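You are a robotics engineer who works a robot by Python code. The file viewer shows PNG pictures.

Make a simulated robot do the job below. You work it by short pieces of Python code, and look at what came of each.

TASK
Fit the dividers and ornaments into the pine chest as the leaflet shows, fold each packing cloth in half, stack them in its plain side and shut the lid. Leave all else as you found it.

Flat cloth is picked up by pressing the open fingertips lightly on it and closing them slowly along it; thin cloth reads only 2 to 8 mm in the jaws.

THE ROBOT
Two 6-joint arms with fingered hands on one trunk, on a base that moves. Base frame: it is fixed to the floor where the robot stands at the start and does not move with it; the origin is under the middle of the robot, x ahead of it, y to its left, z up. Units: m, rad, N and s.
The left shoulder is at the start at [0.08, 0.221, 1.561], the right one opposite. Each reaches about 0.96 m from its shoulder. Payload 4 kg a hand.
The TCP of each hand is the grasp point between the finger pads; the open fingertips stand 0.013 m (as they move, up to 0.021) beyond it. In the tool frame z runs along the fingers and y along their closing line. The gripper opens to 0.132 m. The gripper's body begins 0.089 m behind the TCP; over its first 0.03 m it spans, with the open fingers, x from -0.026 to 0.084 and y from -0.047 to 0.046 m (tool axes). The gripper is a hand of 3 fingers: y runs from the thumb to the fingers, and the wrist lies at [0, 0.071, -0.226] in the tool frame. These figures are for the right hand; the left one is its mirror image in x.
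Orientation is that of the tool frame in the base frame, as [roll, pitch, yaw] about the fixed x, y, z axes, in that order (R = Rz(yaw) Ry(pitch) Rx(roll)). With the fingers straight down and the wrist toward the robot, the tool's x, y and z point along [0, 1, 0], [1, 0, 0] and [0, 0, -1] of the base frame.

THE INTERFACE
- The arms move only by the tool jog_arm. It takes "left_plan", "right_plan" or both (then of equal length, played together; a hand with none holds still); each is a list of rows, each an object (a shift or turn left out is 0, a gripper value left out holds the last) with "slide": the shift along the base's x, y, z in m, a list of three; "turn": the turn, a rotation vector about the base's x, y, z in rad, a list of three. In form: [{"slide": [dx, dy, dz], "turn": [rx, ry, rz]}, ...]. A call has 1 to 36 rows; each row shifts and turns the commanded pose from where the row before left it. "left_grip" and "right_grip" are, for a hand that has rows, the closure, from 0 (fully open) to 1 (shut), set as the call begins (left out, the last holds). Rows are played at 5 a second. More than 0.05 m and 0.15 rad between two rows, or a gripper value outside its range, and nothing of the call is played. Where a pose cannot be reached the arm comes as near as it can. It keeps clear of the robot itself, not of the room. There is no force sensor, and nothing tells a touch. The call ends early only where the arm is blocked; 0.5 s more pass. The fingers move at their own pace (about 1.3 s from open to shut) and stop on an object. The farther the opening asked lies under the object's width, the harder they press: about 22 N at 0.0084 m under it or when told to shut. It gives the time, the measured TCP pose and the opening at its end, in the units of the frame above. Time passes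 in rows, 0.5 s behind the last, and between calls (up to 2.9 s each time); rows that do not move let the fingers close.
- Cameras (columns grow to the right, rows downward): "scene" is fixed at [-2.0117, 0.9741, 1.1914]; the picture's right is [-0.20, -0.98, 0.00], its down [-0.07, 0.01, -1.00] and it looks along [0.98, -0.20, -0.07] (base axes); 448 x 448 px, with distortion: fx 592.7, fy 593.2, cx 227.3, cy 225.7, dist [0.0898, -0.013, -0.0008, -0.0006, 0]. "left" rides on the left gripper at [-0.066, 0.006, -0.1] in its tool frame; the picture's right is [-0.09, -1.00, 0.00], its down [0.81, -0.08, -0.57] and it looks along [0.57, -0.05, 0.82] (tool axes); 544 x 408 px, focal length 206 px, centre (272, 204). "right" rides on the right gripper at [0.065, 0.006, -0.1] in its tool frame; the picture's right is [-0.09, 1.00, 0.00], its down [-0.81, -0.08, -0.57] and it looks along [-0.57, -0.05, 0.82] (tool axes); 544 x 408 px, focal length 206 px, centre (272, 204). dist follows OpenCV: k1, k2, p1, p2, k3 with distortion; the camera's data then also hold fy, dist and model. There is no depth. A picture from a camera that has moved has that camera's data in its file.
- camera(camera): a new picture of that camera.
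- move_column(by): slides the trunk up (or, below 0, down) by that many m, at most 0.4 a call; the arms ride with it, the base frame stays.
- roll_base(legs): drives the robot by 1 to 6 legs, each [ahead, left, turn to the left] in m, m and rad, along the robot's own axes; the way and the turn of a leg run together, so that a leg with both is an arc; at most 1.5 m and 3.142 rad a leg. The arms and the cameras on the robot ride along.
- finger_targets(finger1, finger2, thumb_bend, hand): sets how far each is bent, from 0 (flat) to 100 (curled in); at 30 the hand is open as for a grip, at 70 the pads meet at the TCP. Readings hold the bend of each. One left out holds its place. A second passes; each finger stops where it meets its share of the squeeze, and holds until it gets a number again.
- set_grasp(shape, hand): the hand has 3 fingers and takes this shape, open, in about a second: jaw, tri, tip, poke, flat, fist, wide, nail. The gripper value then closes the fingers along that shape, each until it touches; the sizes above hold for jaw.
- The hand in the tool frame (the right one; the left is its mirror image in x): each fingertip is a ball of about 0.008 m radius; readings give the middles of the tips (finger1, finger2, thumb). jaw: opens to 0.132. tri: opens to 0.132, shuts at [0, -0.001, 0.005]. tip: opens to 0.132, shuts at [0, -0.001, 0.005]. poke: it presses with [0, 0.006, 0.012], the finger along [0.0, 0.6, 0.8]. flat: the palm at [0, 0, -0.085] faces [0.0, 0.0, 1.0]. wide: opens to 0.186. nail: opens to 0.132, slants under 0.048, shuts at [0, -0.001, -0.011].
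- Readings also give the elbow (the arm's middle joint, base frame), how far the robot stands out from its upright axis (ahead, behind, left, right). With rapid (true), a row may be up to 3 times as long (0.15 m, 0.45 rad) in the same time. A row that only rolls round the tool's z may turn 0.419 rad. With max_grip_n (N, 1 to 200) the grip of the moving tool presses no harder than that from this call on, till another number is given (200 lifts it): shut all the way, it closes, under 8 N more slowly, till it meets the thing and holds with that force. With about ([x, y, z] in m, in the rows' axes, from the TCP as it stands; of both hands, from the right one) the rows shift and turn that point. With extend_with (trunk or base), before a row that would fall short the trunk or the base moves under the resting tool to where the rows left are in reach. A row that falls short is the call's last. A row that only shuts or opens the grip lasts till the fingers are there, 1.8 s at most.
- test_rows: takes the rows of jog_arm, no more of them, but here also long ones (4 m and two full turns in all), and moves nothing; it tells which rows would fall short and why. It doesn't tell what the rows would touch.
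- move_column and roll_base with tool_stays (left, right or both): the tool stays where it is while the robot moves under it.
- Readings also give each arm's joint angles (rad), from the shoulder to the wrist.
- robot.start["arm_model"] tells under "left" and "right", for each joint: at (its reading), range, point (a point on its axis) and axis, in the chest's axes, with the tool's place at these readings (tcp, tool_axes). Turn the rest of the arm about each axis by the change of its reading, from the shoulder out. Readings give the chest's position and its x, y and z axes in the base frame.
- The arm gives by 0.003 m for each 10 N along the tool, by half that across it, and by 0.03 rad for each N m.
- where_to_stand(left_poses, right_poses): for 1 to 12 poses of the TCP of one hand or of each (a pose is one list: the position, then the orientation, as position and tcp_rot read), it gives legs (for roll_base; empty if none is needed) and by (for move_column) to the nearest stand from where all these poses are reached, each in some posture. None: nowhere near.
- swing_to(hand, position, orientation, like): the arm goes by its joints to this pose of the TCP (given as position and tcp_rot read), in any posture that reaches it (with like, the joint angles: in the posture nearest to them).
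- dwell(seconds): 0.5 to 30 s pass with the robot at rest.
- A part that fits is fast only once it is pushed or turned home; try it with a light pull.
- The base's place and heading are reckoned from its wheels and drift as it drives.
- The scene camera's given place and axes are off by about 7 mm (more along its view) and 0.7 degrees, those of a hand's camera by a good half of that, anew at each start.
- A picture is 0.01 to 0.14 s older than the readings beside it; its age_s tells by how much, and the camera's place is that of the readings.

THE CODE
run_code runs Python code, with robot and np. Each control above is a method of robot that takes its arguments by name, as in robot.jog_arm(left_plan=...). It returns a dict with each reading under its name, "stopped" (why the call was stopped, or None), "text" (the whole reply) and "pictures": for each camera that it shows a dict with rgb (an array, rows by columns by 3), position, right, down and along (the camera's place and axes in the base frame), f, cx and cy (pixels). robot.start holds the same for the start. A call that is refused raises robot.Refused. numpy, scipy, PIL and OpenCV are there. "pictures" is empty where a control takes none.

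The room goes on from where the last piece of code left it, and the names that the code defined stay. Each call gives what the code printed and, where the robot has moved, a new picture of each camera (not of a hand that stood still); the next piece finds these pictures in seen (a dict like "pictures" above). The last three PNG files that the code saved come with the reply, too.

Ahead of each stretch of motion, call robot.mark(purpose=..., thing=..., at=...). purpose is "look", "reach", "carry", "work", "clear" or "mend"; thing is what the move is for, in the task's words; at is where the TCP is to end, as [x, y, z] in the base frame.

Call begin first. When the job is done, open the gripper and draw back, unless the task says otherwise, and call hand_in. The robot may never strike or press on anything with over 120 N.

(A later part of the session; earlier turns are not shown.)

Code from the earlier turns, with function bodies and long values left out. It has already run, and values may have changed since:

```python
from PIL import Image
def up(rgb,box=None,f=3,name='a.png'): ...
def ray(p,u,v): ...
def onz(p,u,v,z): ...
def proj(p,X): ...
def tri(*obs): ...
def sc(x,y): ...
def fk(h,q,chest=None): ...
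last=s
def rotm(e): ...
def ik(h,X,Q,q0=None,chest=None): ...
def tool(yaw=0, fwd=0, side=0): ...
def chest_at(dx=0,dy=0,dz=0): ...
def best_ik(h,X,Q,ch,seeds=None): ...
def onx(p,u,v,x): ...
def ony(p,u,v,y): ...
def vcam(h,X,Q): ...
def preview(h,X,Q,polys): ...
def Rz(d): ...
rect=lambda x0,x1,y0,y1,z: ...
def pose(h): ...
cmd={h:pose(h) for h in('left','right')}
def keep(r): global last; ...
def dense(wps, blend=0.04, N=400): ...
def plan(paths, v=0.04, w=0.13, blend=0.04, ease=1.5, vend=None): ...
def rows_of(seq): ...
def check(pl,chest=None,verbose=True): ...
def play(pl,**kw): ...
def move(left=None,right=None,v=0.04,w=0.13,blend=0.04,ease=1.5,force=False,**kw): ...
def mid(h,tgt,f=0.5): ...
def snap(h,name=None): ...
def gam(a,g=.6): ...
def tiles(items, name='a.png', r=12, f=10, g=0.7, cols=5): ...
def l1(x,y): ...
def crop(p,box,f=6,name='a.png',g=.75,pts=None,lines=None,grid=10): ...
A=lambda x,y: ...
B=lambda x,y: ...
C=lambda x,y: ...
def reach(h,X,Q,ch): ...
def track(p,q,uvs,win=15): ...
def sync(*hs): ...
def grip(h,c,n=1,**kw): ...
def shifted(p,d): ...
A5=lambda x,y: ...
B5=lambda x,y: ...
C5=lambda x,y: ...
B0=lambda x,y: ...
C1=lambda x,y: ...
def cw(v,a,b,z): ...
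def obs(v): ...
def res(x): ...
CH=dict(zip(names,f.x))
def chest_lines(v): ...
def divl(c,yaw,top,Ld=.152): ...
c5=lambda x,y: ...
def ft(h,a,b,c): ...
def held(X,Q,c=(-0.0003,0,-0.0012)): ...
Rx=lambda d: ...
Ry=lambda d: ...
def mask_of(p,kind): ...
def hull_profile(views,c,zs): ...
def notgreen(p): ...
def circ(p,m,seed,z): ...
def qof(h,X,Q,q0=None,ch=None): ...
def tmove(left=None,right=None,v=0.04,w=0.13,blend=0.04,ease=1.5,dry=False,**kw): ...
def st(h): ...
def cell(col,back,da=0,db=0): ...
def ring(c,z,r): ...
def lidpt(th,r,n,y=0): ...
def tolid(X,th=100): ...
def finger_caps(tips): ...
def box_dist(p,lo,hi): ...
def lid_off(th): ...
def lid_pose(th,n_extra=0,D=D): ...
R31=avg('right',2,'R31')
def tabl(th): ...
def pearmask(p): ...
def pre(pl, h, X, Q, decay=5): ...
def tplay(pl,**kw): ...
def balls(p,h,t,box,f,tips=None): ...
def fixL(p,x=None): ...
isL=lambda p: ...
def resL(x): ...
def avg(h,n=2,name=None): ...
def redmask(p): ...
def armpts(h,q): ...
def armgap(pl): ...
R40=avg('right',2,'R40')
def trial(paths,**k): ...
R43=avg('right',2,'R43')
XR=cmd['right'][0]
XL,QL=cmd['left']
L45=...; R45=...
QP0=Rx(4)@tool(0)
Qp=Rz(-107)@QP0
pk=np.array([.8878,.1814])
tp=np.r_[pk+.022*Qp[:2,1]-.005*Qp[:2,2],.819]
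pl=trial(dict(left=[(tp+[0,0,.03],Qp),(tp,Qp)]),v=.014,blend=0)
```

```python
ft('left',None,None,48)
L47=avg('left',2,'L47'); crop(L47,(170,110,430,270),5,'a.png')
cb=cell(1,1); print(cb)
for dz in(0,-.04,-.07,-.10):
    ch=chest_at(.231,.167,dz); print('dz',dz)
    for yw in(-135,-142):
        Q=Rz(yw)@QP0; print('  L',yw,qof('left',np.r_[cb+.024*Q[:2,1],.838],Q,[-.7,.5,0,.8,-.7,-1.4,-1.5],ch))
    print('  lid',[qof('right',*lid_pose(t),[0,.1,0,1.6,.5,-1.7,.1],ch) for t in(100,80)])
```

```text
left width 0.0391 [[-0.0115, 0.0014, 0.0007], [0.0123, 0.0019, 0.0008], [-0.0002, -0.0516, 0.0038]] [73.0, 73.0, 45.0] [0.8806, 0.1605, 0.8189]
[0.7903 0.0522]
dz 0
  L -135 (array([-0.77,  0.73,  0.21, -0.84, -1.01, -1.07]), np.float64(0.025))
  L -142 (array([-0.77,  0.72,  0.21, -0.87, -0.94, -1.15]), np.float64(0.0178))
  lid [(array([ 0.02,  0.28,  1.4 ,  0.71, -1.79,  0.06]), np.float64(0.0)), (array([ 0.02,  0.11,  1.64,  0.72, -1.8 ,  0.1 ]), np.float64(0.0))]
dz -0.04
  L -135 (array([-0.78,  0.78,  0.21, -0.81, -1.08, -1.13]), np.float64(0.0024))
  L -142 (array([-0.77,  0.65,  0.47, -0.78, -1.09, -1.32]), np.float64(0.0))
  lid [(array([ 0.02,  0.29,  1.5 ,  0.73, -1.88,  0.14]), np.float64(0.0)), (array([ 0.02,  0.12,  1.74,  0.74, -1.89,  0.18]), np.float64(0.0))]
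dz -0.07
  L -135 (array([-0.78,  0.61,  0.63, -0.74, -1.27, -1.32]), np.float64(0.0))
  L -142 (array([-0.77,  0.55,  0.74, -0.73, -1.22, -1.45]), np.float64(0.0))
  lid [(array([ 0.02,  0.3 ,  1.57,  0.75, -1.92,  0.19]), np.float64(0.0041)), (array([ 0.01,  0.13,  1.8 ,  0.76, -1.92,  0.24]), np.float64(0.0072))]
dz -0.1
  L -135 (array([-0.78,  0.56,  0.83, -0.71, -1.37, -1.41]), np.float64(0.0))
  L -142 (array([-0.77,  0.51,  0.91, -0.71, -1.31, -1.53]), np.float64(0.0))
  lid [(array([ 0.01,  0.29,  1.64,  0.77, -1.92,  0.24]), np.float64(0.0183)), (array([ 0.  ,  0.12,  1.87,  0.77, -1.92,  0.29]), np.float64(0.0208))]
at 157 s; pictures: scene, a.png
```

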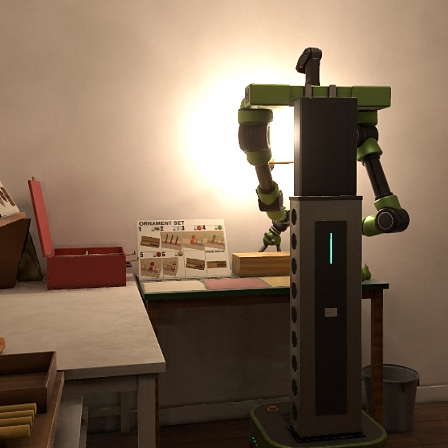

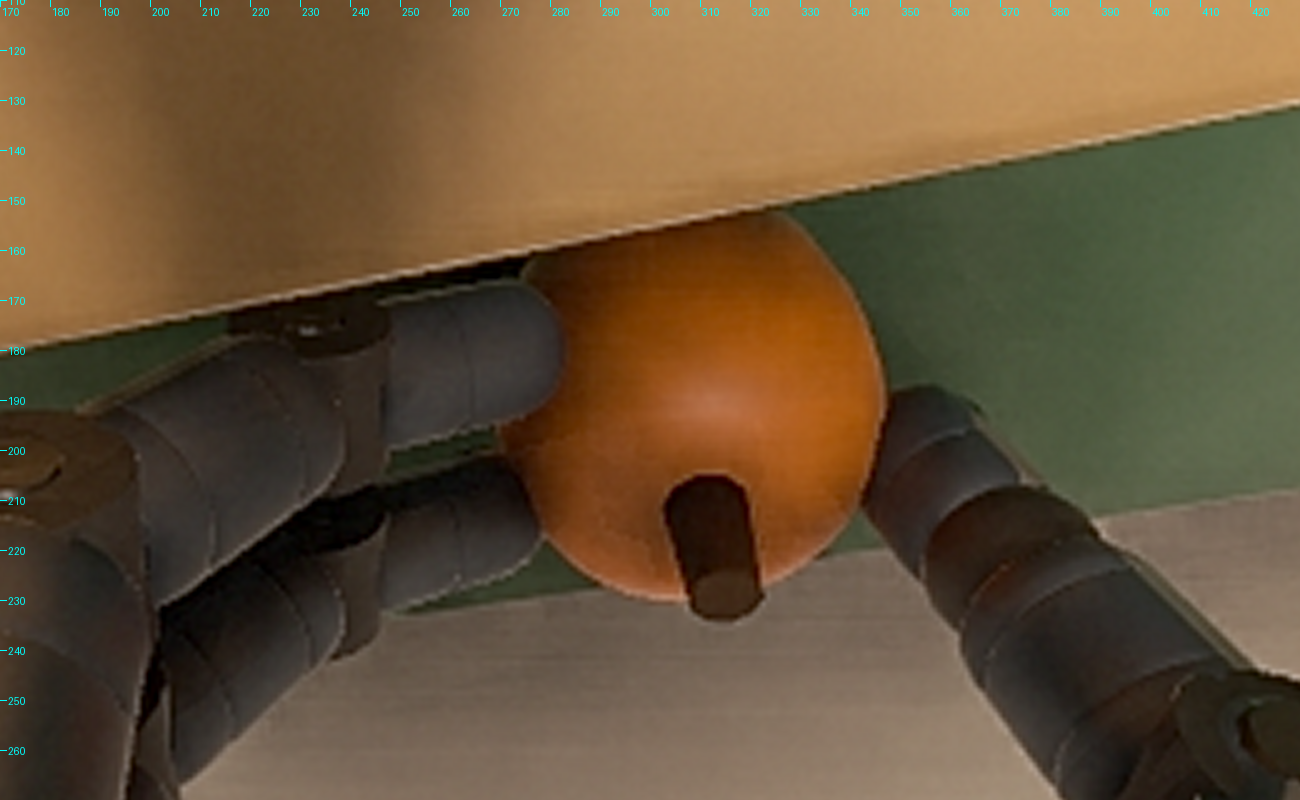

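```python
robot.mark(purpose='carry',thing='pumpkin',at=[.55,.30,.92])
keep(robot.move_column(by=0.105)); sync(); st('left'); st('right')
L48=avg('left',2,'L48'); crop(L48,(170,110,430,270),4,'b.png')
XL,QL=cmd['left']; XR,QR=cmd['right']; Xa,Qa=lid_pose(0); Xa=Xa+[-.0015,0,-.006]
pl=trial(dict(left=[(XL+[-.003,.002,.016],QL),([.70,.26,.938],Rz(-135)@QP0),([.55,.31,.925],Rz(-160)@QP0),([.55,.31,.925],Rz(-160)@QP0)],
  right=[(XR+[.005,.003,0],tool(100,3)),([.56,.02,.935],tool(55,28)),([.605,.085,.905],tool(8,63,4)),(Xa+[-.028,0,.002],Qa)]),v=[.012,.035,.035,.02],blend=[.008,.04,.015])
if pl:
    print(armgap(pl)); assert armgap(pl)>.125
    robot.mark(purpose='reach',thing='lid',at=Xa.tolist())
    play(pl,right_grip=1-.024/.1318); st('left'); st('right')
    R49=avg('right',2,'R49'); crop(R49,(140,80,400,330),3.5,'a.png',lines=[tabl(0)],grid=20,g=.8)
```

```text
left width 0.0391 [[-0.0115, 0.0014, 0.0007], [0.0123, 0.0019, 0.0008], [-0.0002, -0.0516, 0.0038]] [73.0, 73.0, 45.0] [0.8814, 0.16, 0.9234] t 159.2
right width 0.0555 [[0.0124, 0.0366, 0.0058], [-0.0111, 0.0362, 0.0048], [-0.0001, -0.0364, 0.0037]] [53.0, 53.0, 53.0] [0.4949, -0.0306, 0.927] t 159.2
left 20 rows, worst ik 0.0 min [-0.5  -0.54  0.66 -0.7  -1.6  -2.19] max [-0.48  0.72  2.18 -0.5  -1.14 -1.25]
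right 20 rows, worst ik 0.0082 min [-0.84 -0.53  1.77 -0.7  -1.92 -1.43] max [-0.51 -0.45  2.18 -0.29 -0.91  1.06]
in reach
0.154
left at [0.5492 0.3114 0.9257] err mm [-0.8  1.4  0.7] rot err [ 0.002 -0.001 -0.   ] w 0.0389
right at [0.6207 0.0917 0.8805] err mm [0.3 0.5 0.5] rot err [-0.003  0.004  0.001] w 0.0238
left width 0.0389 [[-0.0115, 0.0014, 0.0007], [0.0123, 0.0019, 0.0008], [-0.0002, -0.0516, 0.0038]] [73.0, 74.0, 45.0] [0.5492, 0.3114, 0.9257] t 164.3
right width 0.0238 [[0.0116, 0.0192, 0.0064], [-0.0128, 0.0199, 0.0062], [0.0, -0.0204, 0.0041]] [62.0, 62.0, 62.0] [0.6207, 0.0917, 0.8805] t 164.3
at 164 s; pictures: scene, right, left, b.png, a.png
```

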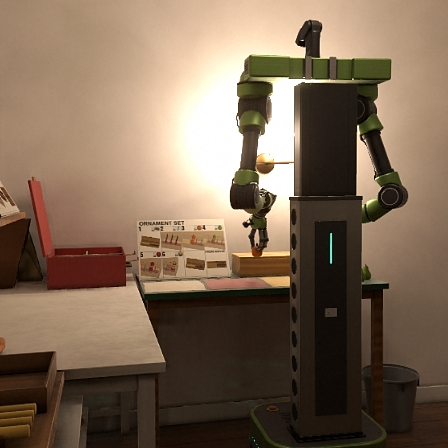

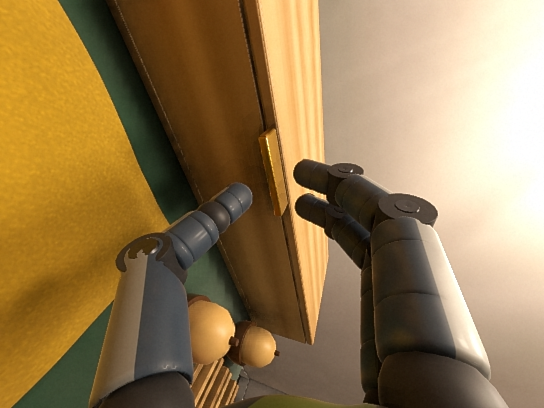

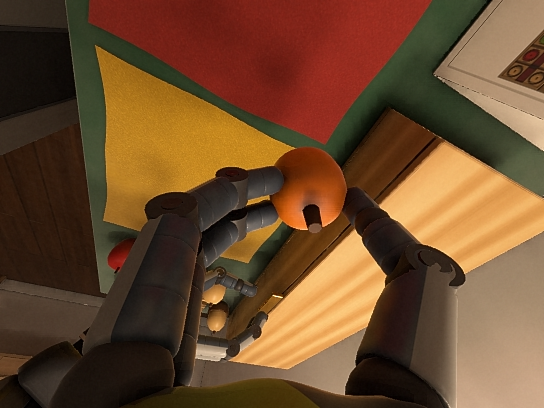

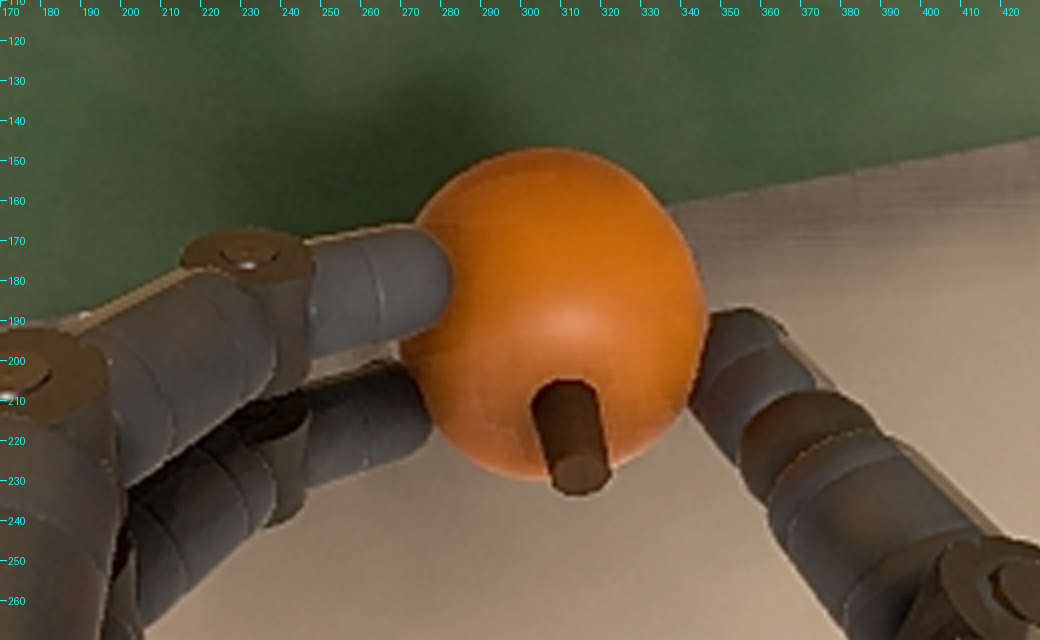

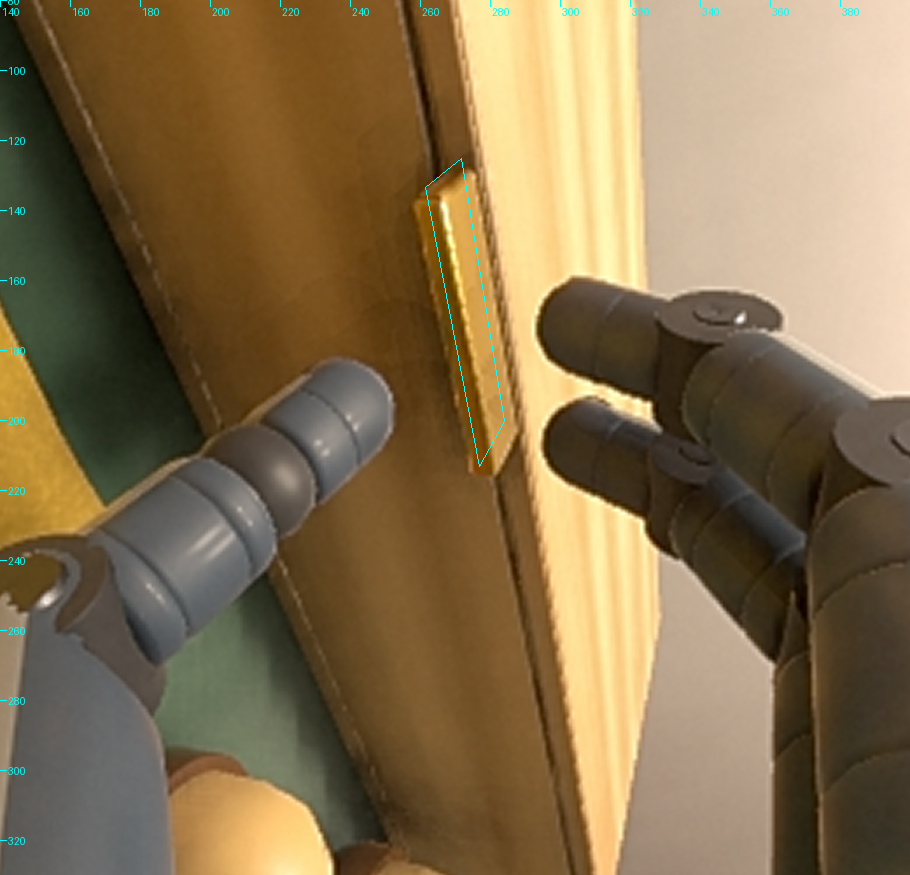

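```python
sync('right')
def lp(t): X,Q=lid_pose(t); return X+np.array([-.0015,0,0])*max(0,1-t/40),Q
pl=trial(dict(right=[(Xa,Qa)]+[lp(t) for t in range(5,101,5)]),v=[.012]+[.017]*20,blend=[.002]+[0]*19,ease=2)
if pl:
    print(armgap(pl)); assert armgap(pl)>.125
    robot.mark(purpose='work',thing='lid',at=lp(100)[0].tolist())
    play(pl); st('right')
    R50=avg('right',2,'R50'); crop(R50,(0,0,544,408),2.4,'a.png',lines=[tabl(100)],grid=20,g=.9)
```

```text
right 23 rows, worst ik 0.0004 min [-0.83 -0.48  1.54 -0.41 -1.92  0.17] max [ 0.02  0.3   2.12  0.75 -0.88  1.05]
in reach
0.153
right at [0.8613 0.0832 1.0377] err mm [ 0.3 -0.3  0. ] rot err [-0.     0.001 -0.003] w 0.0236
right width 0.0236 [[0.0121, 0.0207, 0.006], [-0.0125, 0.0209, 0.006], [0.0, -0.0226, 0.0041]] [62.0, 62.0, 63.0] [0.8613, 0.0832, 1.0377] t 169.7
at 170 s; pictures: scene, right, a.png
```

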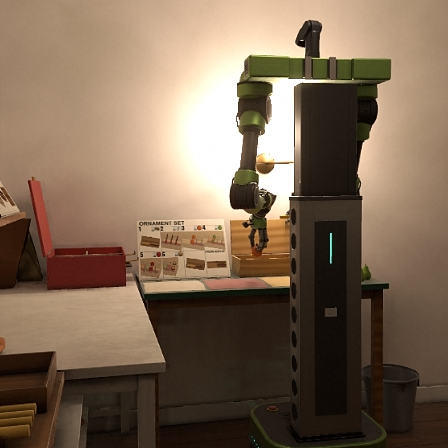

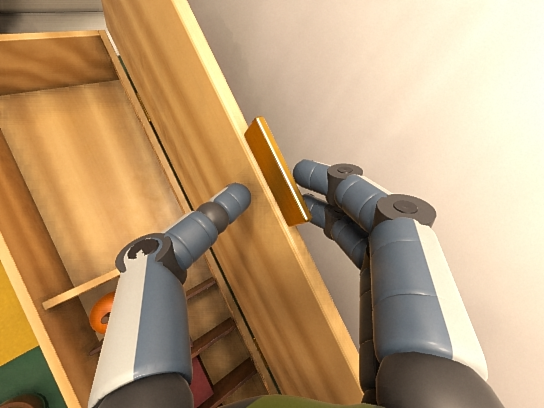

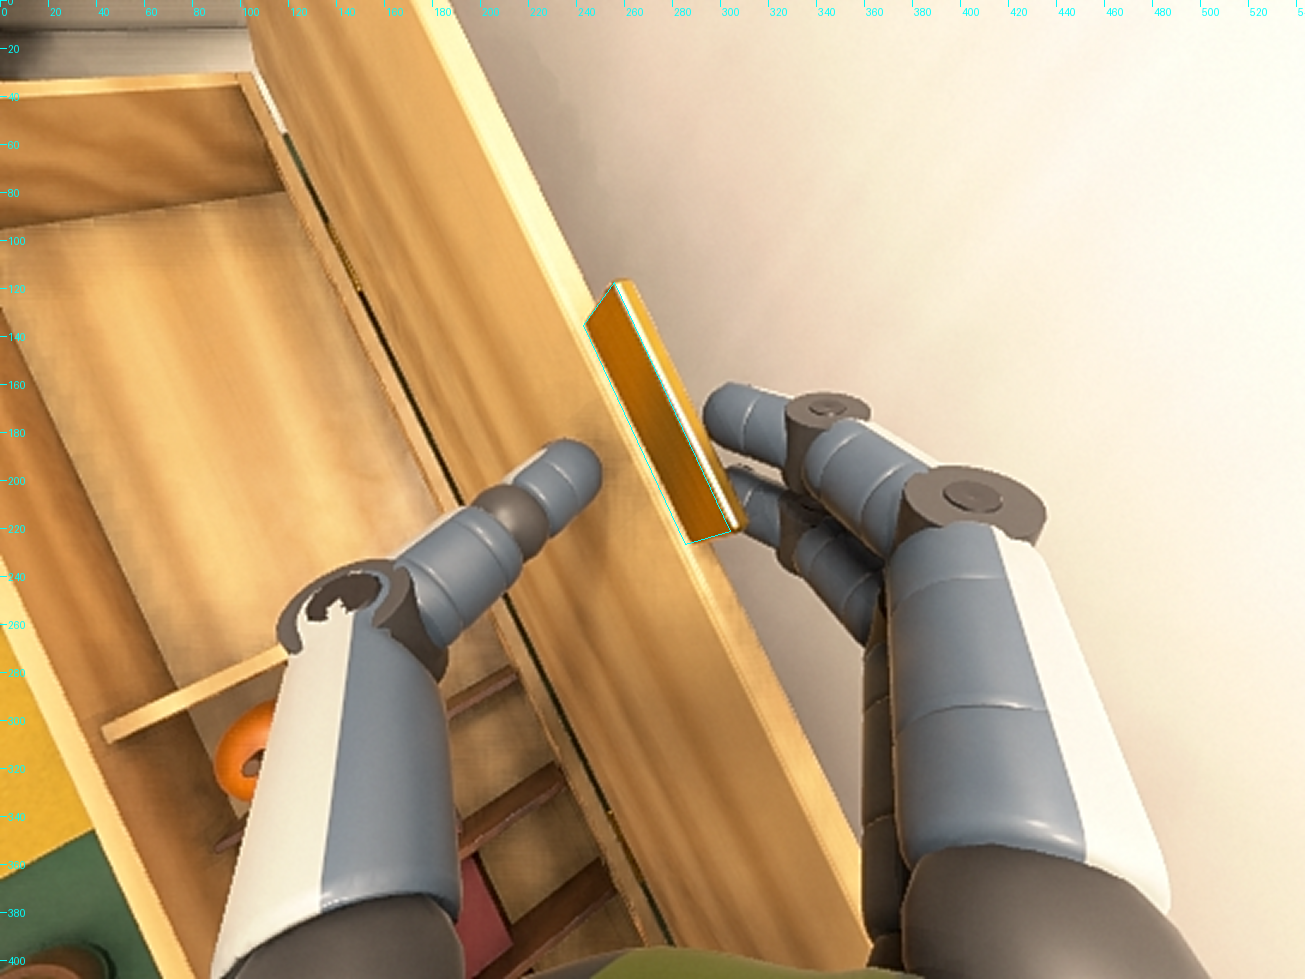

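```python
sync(); XR,QR=cmd['right']; XL,QL=cmd['left']
Qc=Rz(-140)@QP0
cb=cell(1,1,-.001,-.0015); OFFL=0.0225
TL=np.r_[cb+OFFL*Qc[:2,1]-.012*Qc[:2,2],.839]; print(TL)
robot.mark(purpose='clear',thing='lid',at=[.4225,-.109,.875])
pl=trial(dict(right=[(XR+[-.002,-.002,.03],tool(0,39,41)),([.78,.03,1.05],tool(10,44,32)),([.62,-.06,.965],tool(55,27,5)),([.45,-.105,.90],tool(90,3)),([.4225,-.109,.875],tool(90))],
   left=[(XL,QL),(XL,QL),([.58,.28,.925],Rz(-158)@QP0),([.72,.11,.925],Rz(-148)@QP0),(np.r_[TL[:2],.91],Qc)]),v=[.01,.035,.04,.04,.025],blend=[.006,.04,.04,.02])
if pl:
    print(armgap(pl)); assert armgap(pl)>.125
    play(pl,right_grip=1-.046/.1318); st('left')
    L51=avg('left',2,'L51'); R51=avg('right',2,'R51')
    crop(L51,(84,0,484,330),3.3,'a.png',lines=chest_lines(CH)+[ring(cb,last['left_position'][2]-.014,.0245),ring(cb,.7915,.0245)])
    crop(R51,(170,100,380,250),4,'b.png',pts=[[.4225,-.109,.849]])
```

```text
[0.7716 0.0369 0.839 ]
right 26 rows, worst ik 0.0173 min [-0.15 -0.72  1.55 -0.69 -1.92 -1.36] max [ 0.05  0.29  2.2   0.75 -1.52  0.21]
left 26 rows, worst ik 0.0 min [-0.77 -0.53  1.01 -0.7  -1.44 -2.19] max [-0.48  0.49  2.18 -0.51 -1.14 -1.56]
in reach
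0.221
right at [ 0.4215 -0.1089  0.8753] err mm [-1.   0.1  0.3] rot err [-0.    -0.002  0.   ] w 0.045
left at [0.7713 0.0359 0.9106] err mm [-0.3 -1.   0.6] rot err [ 0.001 -0.004 -0.   ] w 0.0387
left width 0.0387 [[-0.0115, 0.0014, 0.0007], [0.0123, 0.0019, 0.0008], [-0.0002, -0.0516, 0.0038]] [73.0, 74.0, 45.0] [0.7713, 0.0359, 0.9106] t 176.2
at 176 s; pictures: scene, right, left, a.png, b.png
```

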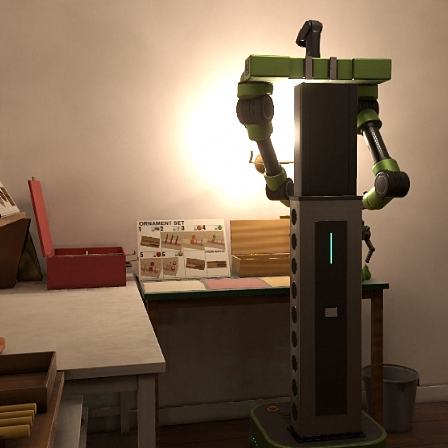

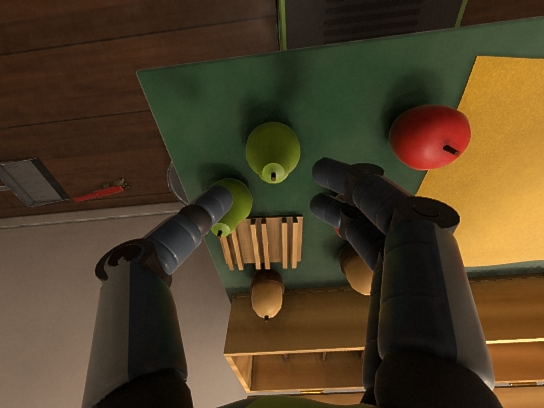

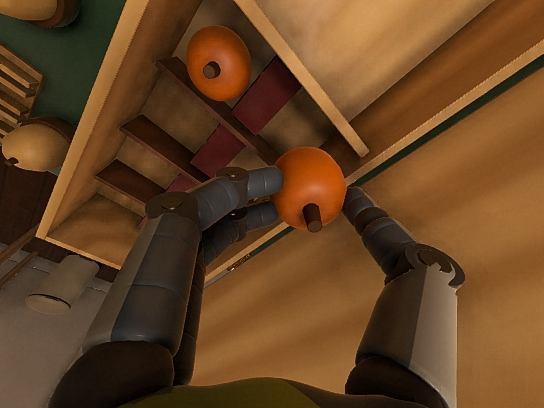

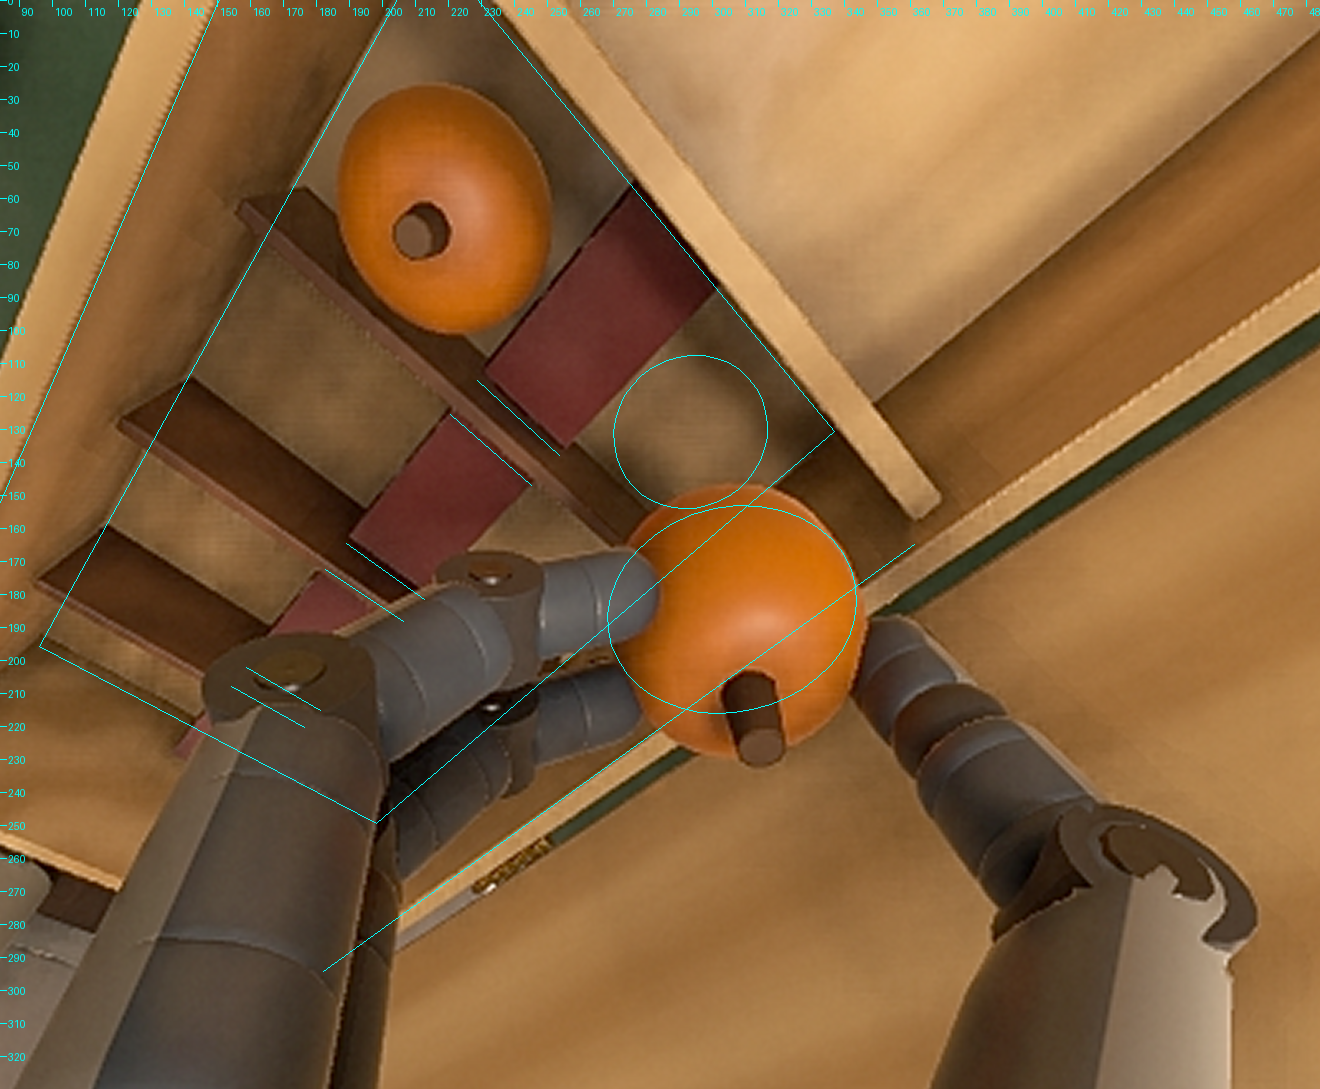

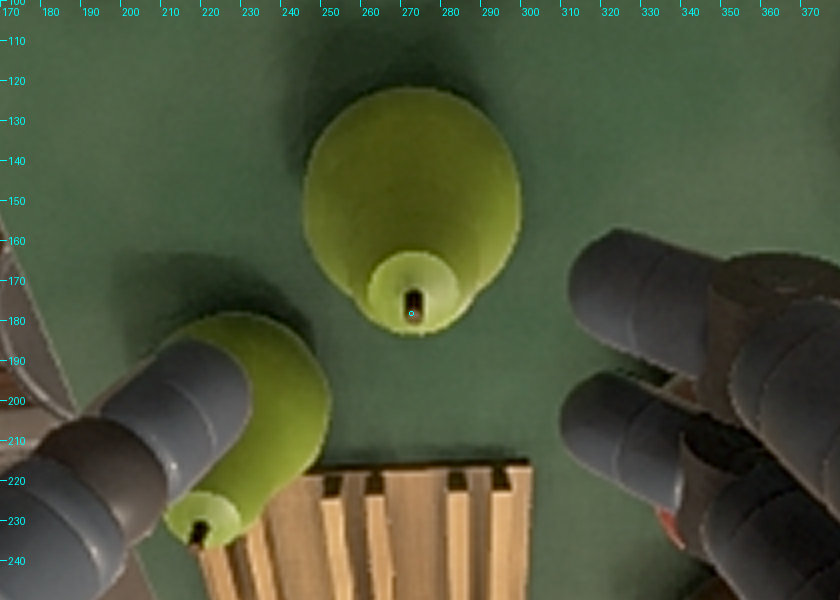

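```python
sync(); Qc=Rz(-137)@QP0; cb=np.array([.7872,.0515]); TL=np.r_[cb+.0237*Qc[:2,1]-.012*Qc[:2,2],.838]; print(TL)
robot.mark(purpose='carry',thing='pumpkin',at=TL.tolist())
pl=trial(dict(left=[(TL+[0,0,.055],Qc),(TL+[0,0,.015],Qc),(TL,Qc)],right=[([.4227,-.1088,.865],tool(90)),([.4227,-.1088,.84],tool(90)),([.4227,-.1088,.833],tool(90))]),v=[.012,.015,.008],blend=[.005,0],ease=1)
play(pl)
if abs(last['left_position'][2]-TL[2])<0.002:
    robot.mark(purpose='clear',thing='pumpkin',at=(TL+[0,0,.07]).tolist())
    ft('left',70.5,70.5,44)
L52=avg('left',2,'L52'); crop(L52,(84,0,484,330),3.3,'a.png',lines=[ring(cb,.7915+.026,.0245)])
```

```text
[0.7693 0.0359 0.838 ]
left 8 rows, worst ik 0.0 min [-0.78  0.49  0.59 -0.75 -1.41 -1.56] max [-0.77  0.61  1.02 -0.7  -1.21 -1.31]
right 8 rows, worst ik 0.0 min [-0.15 -0.73  1.97 -0.7  -1.53 -1.34] max [-0.15 -0.68  2.11 -0.69 -1.45 -1.28]
in reach
left at [0.7689 0.0361 0.8382] err mm [-0.4  0.2  0.2] rot err [0.002 0.    0.001] w 0.0385
right at [ 0.4235 -0.1087  0.8329] err mm [ 0.8  0.1 -0.1] rot err [-0.    -0.002  0.   ] w 0.045
left width 0.0438 [[-0.0122, 0.0071, 0.0041], [0.0119, 0.0057, 0.0041], [0.0002, -0.0497, 0.0031]] [70.0, 72.0, 47.0] [0.769, 0.0368, 0.8382]
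at 180 s; pictures: scene, right, left, a.png
```

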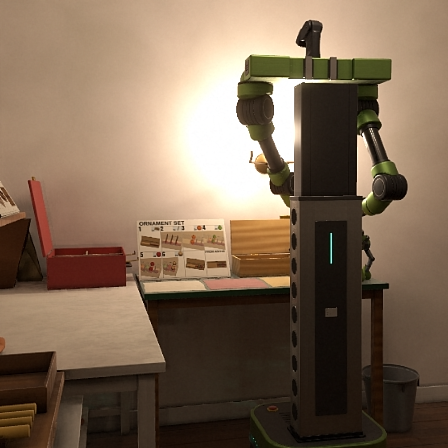

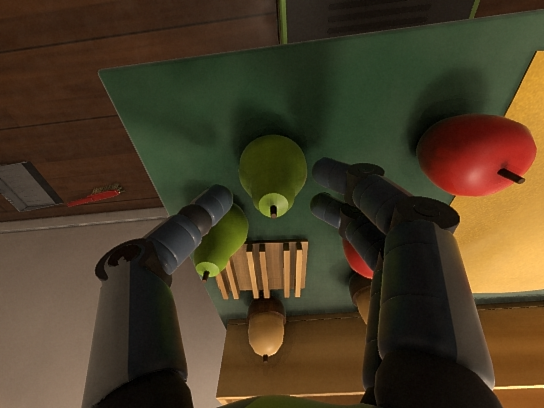

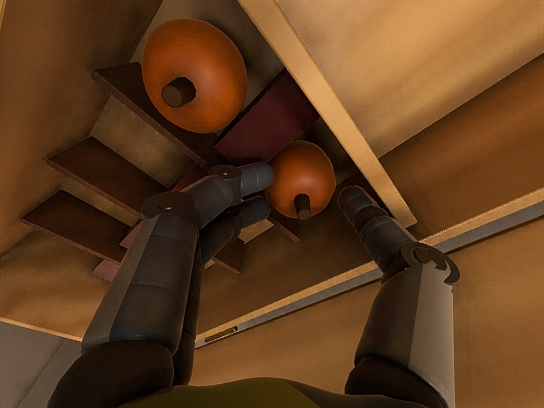

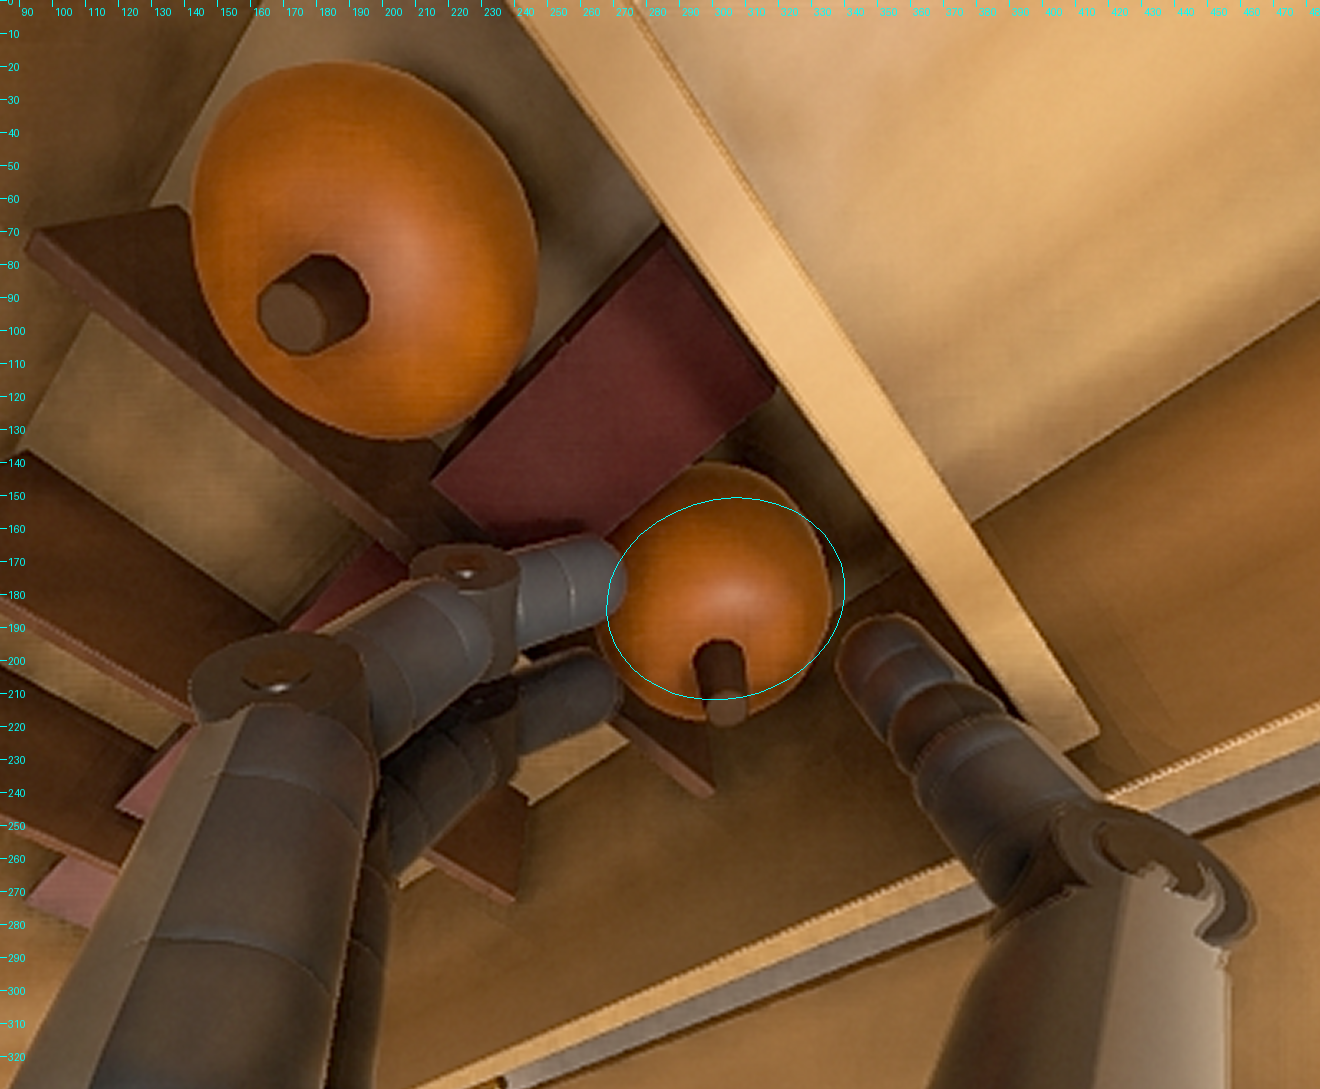

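```python
grip('right',1.0); assert .012<last['right_grip_width']<.03
sync(); XR,QR=cmd['right']; XL,QL=cmd['left']; c=cell(2,1); print(c)
robot.mark(purpose='carry',thing='pear',at=[*c,.846])
pl=trial(dict(left=[(XL+[0,0,.075],QL),([.68,.20,.935],tool(-135)),([.56,.40,.945],tool(-120)),([.55,.44,.945],tool(-115)),([.55,.44,.945],tool(-115))],
   right=[(XR+[0,0,.04],QR),([.44,-.10,.925],tool(93)),([.58,-.07,.935],tool(97)),([c[0],c[1],.935],tool(93)),([c[0],c[1],.885],tool(91))]),v=[.02,.035,.035,.035,.02],blend=[.012,.03,.04,.015])
if pl:
    print(armgap(pl)); assert armgap(pl)>.125
    play(pl); st('right')
    R53=avg('right',2,'R53'); L53=avg('left',2,'L53')
    crop(R53,(120,40,440,280),4,'a.png',lines=chest_lines(CH)+[ring(c,last['right_position'][2]-.032,.0245),ring(c,.7915,.0245)])
```

```text
right width 0.0181 [[0.0121, 0.0177, 0.0058], [-0.0125, 0.0158, 0.0048], [-0.0003, -0.017, 0.0038]] [64.0, 65.0, 64.0] [0.4233, -0.1088, 0.833]
[ 0.7914 -0.0167]
left 26 rows, worst ik 0.0 min [-0.78 -0.47  0.59 -0.75 -1.64 -1.97] max [-0.05  0.61  2.2  -0.64 -1.22 -1.31]
right 26 rows, worst ik 0.0 min [-0.23 -0.72  1.23 -0.72 -1.81 -1.62] max [-0.15  0.31  2.23 -0.69 -1.45 -1.27]
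in reach
0.231
left at [0.5494 0.4412 0.9448] err mm [-0.6  1.2 -0.2] rot err [-0.007  0.001 -0.002] w 0.0451
right at [ 0.7907 -0.0156  0.8847] err mm [-0.7  1.1 -0.3] rot err [-0.004  0.002 -0.004] w 0.0178
right width 0.0178 [[0.0118, 0.0169, 0.0047], [-0.0125, 0.0158, 0.0048], [0.0005, -0.0181, 0.0034]] [64.0, 66.0, 64.0] [0.7907, -0.0156, 0.8847] t 188.5
at 188 s; pictures: scene, right, left, a.png
```

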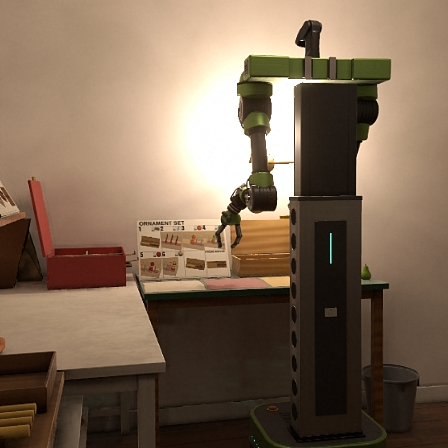

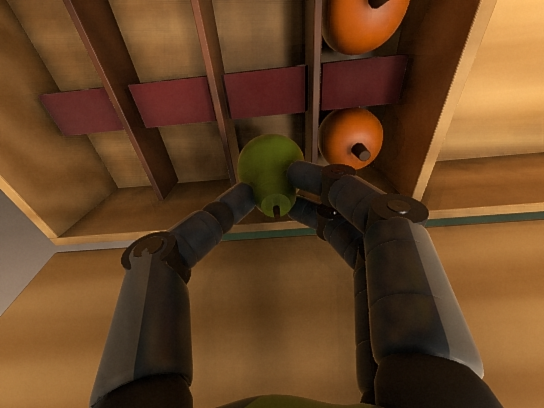

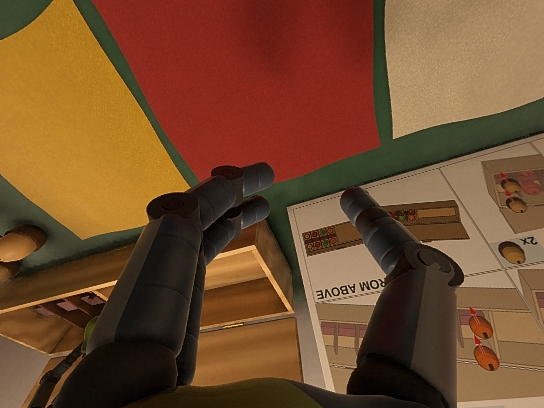

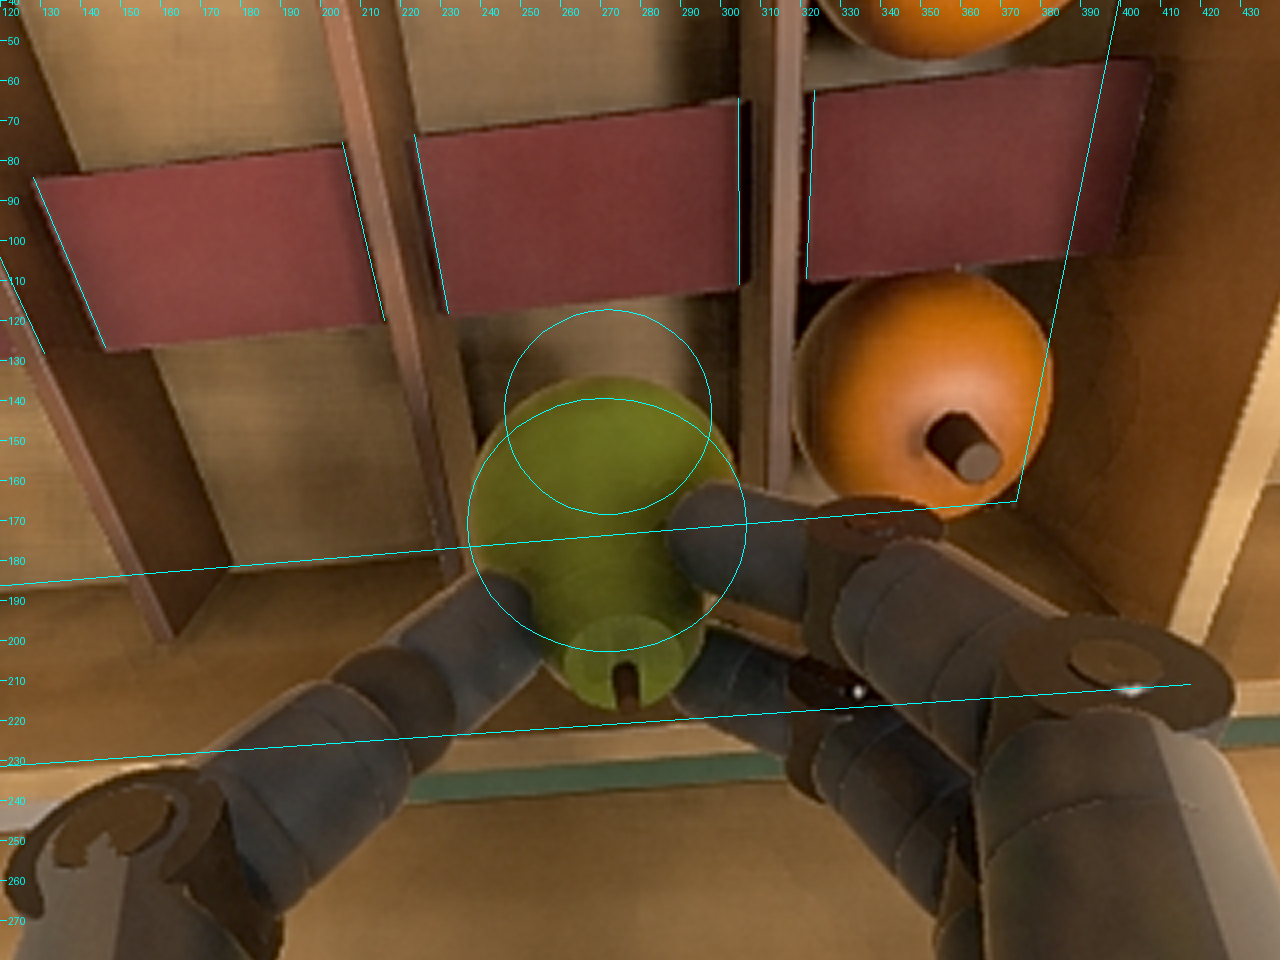

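```python
def setdown(h,T,Q,wopen,thing,tol=0.0045):
    sync(h); move(**{h:[(np.array(T)+[0,0,.01],Q),(T,Q)]},v=[.015,.006],blend=0,ease=1)
    dz=last[h+'_position'][2]-T[2]
    if dz>tol: raise Exception(f'blocked {dz}')
    robot.mark(purpose='clear',thing=thing,at=[T[0],T[1],T[2]+.06])
    grip(h,1-wopen/.1318,n=2)
setdown('right',[c[0],c[1]+.0005,.8455],tool(91),.034,'pear')
R54=avg('right',2,'R54'); t1=crop(R54,(170,110,380,270),3.3,None,pts=[[*c,.861]])
p2,e=tri((R51,219.5,235.5),(R43,273.5,213.5)); print(p2,e,onz(R51,219.5,235.5,.849),onz(R43,273.5,213.5,.849)); p2=onz(R43,273.5,213.5,.849)
sync('right'); XR,QR=cmd['right']
robot.mark(purpose='reach',thing='second pear',at=[p2[0],p2[1],.833])
pl=trial(dict(right=[(XR+[0,0,.06],QR),([.60,-.10,.905],tool(88)),([p2[0],p2[1],.895],tool(72)),([p2[0],p2[1],.865],tool(70))]),v=[.025,.04,.035,.015],blend=[.02,.04,.015])
if pl:
    play(pl,right_grip=1-.042/.1318)
    R55=avg('right',2,'R55'); t2=crop(R55,(170,110,380,270),3.3,None,pts=[p2]); Image.fromarray(np.hstack([t1,t2])).save('a.png')
```

```text
right 5 rows, worst ik 0.0 min [-0.23  0.3   1.08 -0.69 -1.68 -1.39] max [-0.22  0.33  1.23 -0.68 -1.58 -1.31]
right at [ 0.7911 -0.0172  0.8457] err mm [-0.3 -1.   0.2] rot err [0.006 0.002 0.005] w 0.0173
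right width 0.0333 [[0.0118, 0.0253, 0.0062], [-0.0116, 0.0249, 0.005], [0.0, -0.0261, 0.0038]] [60.0, 60.0, 60.0] [0.791, -0.0172, 0.8458]
[ 0.4733 -0.1594  0.8476] [[-0.9, 0.3], [1.1, -1.0]] [ 0.4717 -0.1579  0.849 ] [ 0.4726 -0.1596  0.849 ]
right 15 rows, worst ik 0.0 min [-0.22 -0.52  1.08 -0.7  -1.77 -1.54] max [ 0.21  0.33  2.07 -0.68 -1.57 -1.32]
in reach
right at [ 0.4731 -0.1598  0.8651] err mm [ 0.5 -0.2  0.1] rot err [-0.004 -0.001 -0.002] w 0.0413
at 196 s; pictures: scene, right, a.png
```

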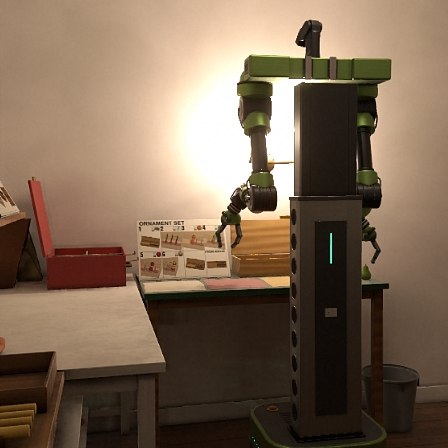

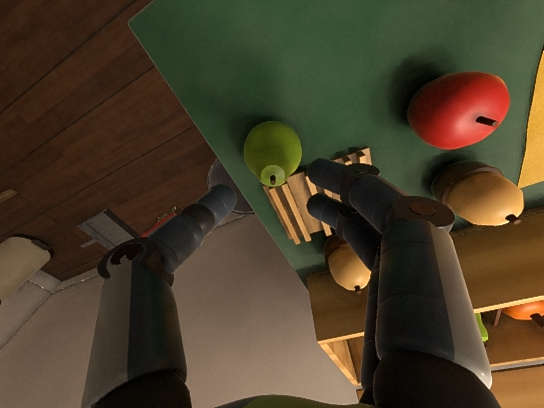

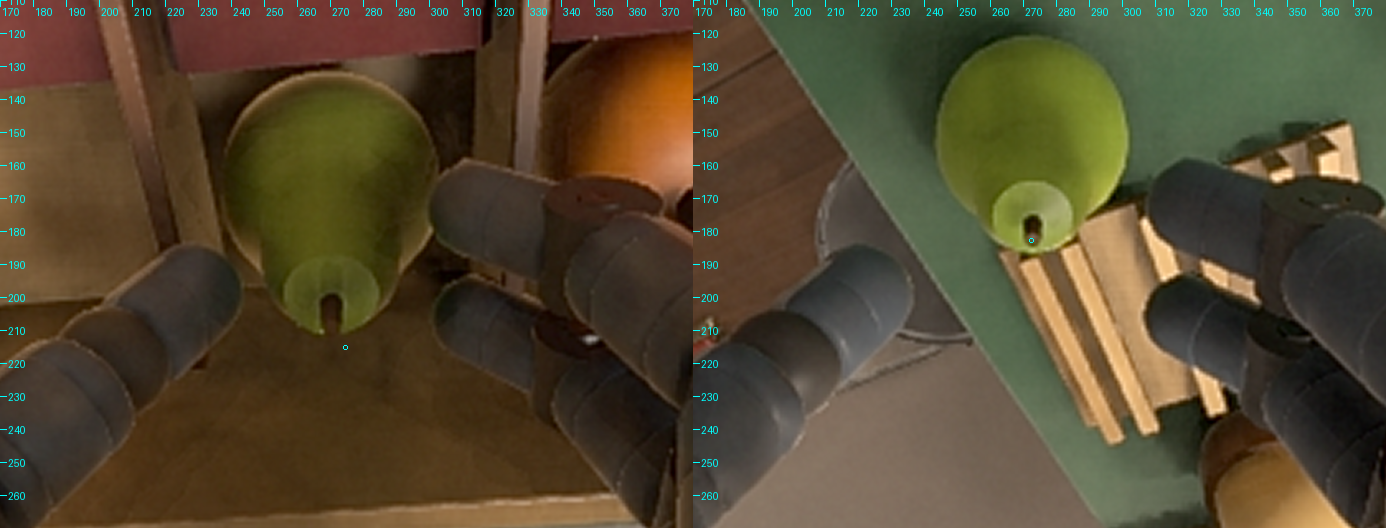

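```python
sync('right'); move(right=[([p2[0]+.0003,p2[1],.833],tool(70))],v=.015)
grip('right',1.0); assert .012<last['right_grip_width']<.03
sync('right'); XR,QR=cmd['right']; c=cell(2,0,.001,.0005)
robot.mark(purpose='carry',thing='pear',at=[*c,.845])
pl=trial(dict(right=[(XR+[0,0,.04],QR),([.52,-.125,.925],tool(88)),([.62,-.07,.935],tool(95)),([c[0],c[1],.935],tool(94)),([c[0],c[1],.875],tool(91))]),v=[.02,.03,.035,.03,.02],blend=[.012,.03,.03,.012])
assert pl; play(pl); st('right'); assert .012<last['right_grip_width']<.03
R56=avg('right',2,'R56'); t1=crop(R56,(170,100,380,260),3.3,None,lines=[ring(c,last['right_position'][2]-.032,.0245)])
setdown('right',[c[0],c[1],.845],tool(91),.034,'pear')
R57=avg('right',2,'R57'); t2=crop(R57,(170,100,380,260),3.3,None,pts=[[*c,.861]]); Image.fromarray(np.hstack([t1,t2])).save('a.png')
a1=onz(R45,273.5,221,.8405); print(a1)
sync('right'); XR,QR=cmd['right']
robot.mark(purpose='reach',thing='apple',at=[a1[0],a1[1],.824])
pl=trial(dict(right=[(XR+[0,0,.06],QR),([a1[0],a1[1],.895],tool(96)),([a1[0],a1[1],.86],tool(95))]),v=[.025,.04,.015],blend=[.02,.02])
assert pl; play(pl,right_grip=1-.045/.1318)
R58=avg('right',2,'R58'); crop(R58,(120,40,520,300),3,'b.png',pts=[a1])
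```

```text
right 4 rows, worst ik 0.0 min [ 0.21 -0.5   1.88 -0.69 -1.59 -1.4 ] max [ 0.21 -0.48  1.98 -0.69 -1.52 -1.35]
right at [ 0.4731 -0.1595  0.8327] err mm [ 0.2  0.1 -0.3] rot err [-0.004 -0.001 -0.002] w 0.0413
right width 0.0184 [[0.0121, 0.0184, 0.0055], [-0.0127, 0.0149, 0.0049], [-0.0001, -0.0178, 0.004]] [64.0, 66.0, 64.0] [0.4732, -0.1594, 0.833]
right 16 rows, worst ik 0.0 min [-0.27 -0.51  1.53 -0.71 -1.84 -1.63] max [ 0.2   0.05  2.11 -0.68 -1.53 -1.35]
in reach
right at [ 0.6998 -0.0173  0.8748] err mm [-0.1  0.3 -0.2] rot err [0.005 0.007 0.003] w 0.0184
right width 0.0184 [[0.0121, 0.0184, 0.0055], [-0.011, 0.014, 0.0053], [-0.0007, -0.0177, 0.0027]] [64.0, 66.0, 64.0] [0.6998, -0.0173, 0.8748] t 202.9
right 4 rows, worst ik 0.0 min [-0.27  0.06  1.43 -0.68 -1.74 -1.39] max [-0.27  0.06  1.53 -0.68 -1.67 -1.33]
right at [ 0.7002 -0.0181  0.8445] err mm [ 0.3 -0.5 -0.5] rot err [ 0.002  0.    -0.005] w 0.0186
right width 0.0342 [[0.0116, 0.0251, 0.005], [-0.0115, 0.025, 0.0056], [-0.0003, -0.0257, 0.0042]] [60.0, 60.0, 59.0] [0.7002, -0.0181, 0.8447]
[ 0.4969 -0.03    0.8405]
right 11 rows, worst ik 0.0 min [-0.49 -0.48  1.43 -0.69 -1.82 -1.44] max [-0.27  0.07  2.04 -0.64 -1.67 -1.2 ]
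in reach
right at [ 0.4964 -0.0294  0.8602] err mm [-0.5  0.6  0.2] rot err [-0.006 -0.001  0.005] w 0.0451
at 210 s; pictures: scene, right, a.png, b.png
```

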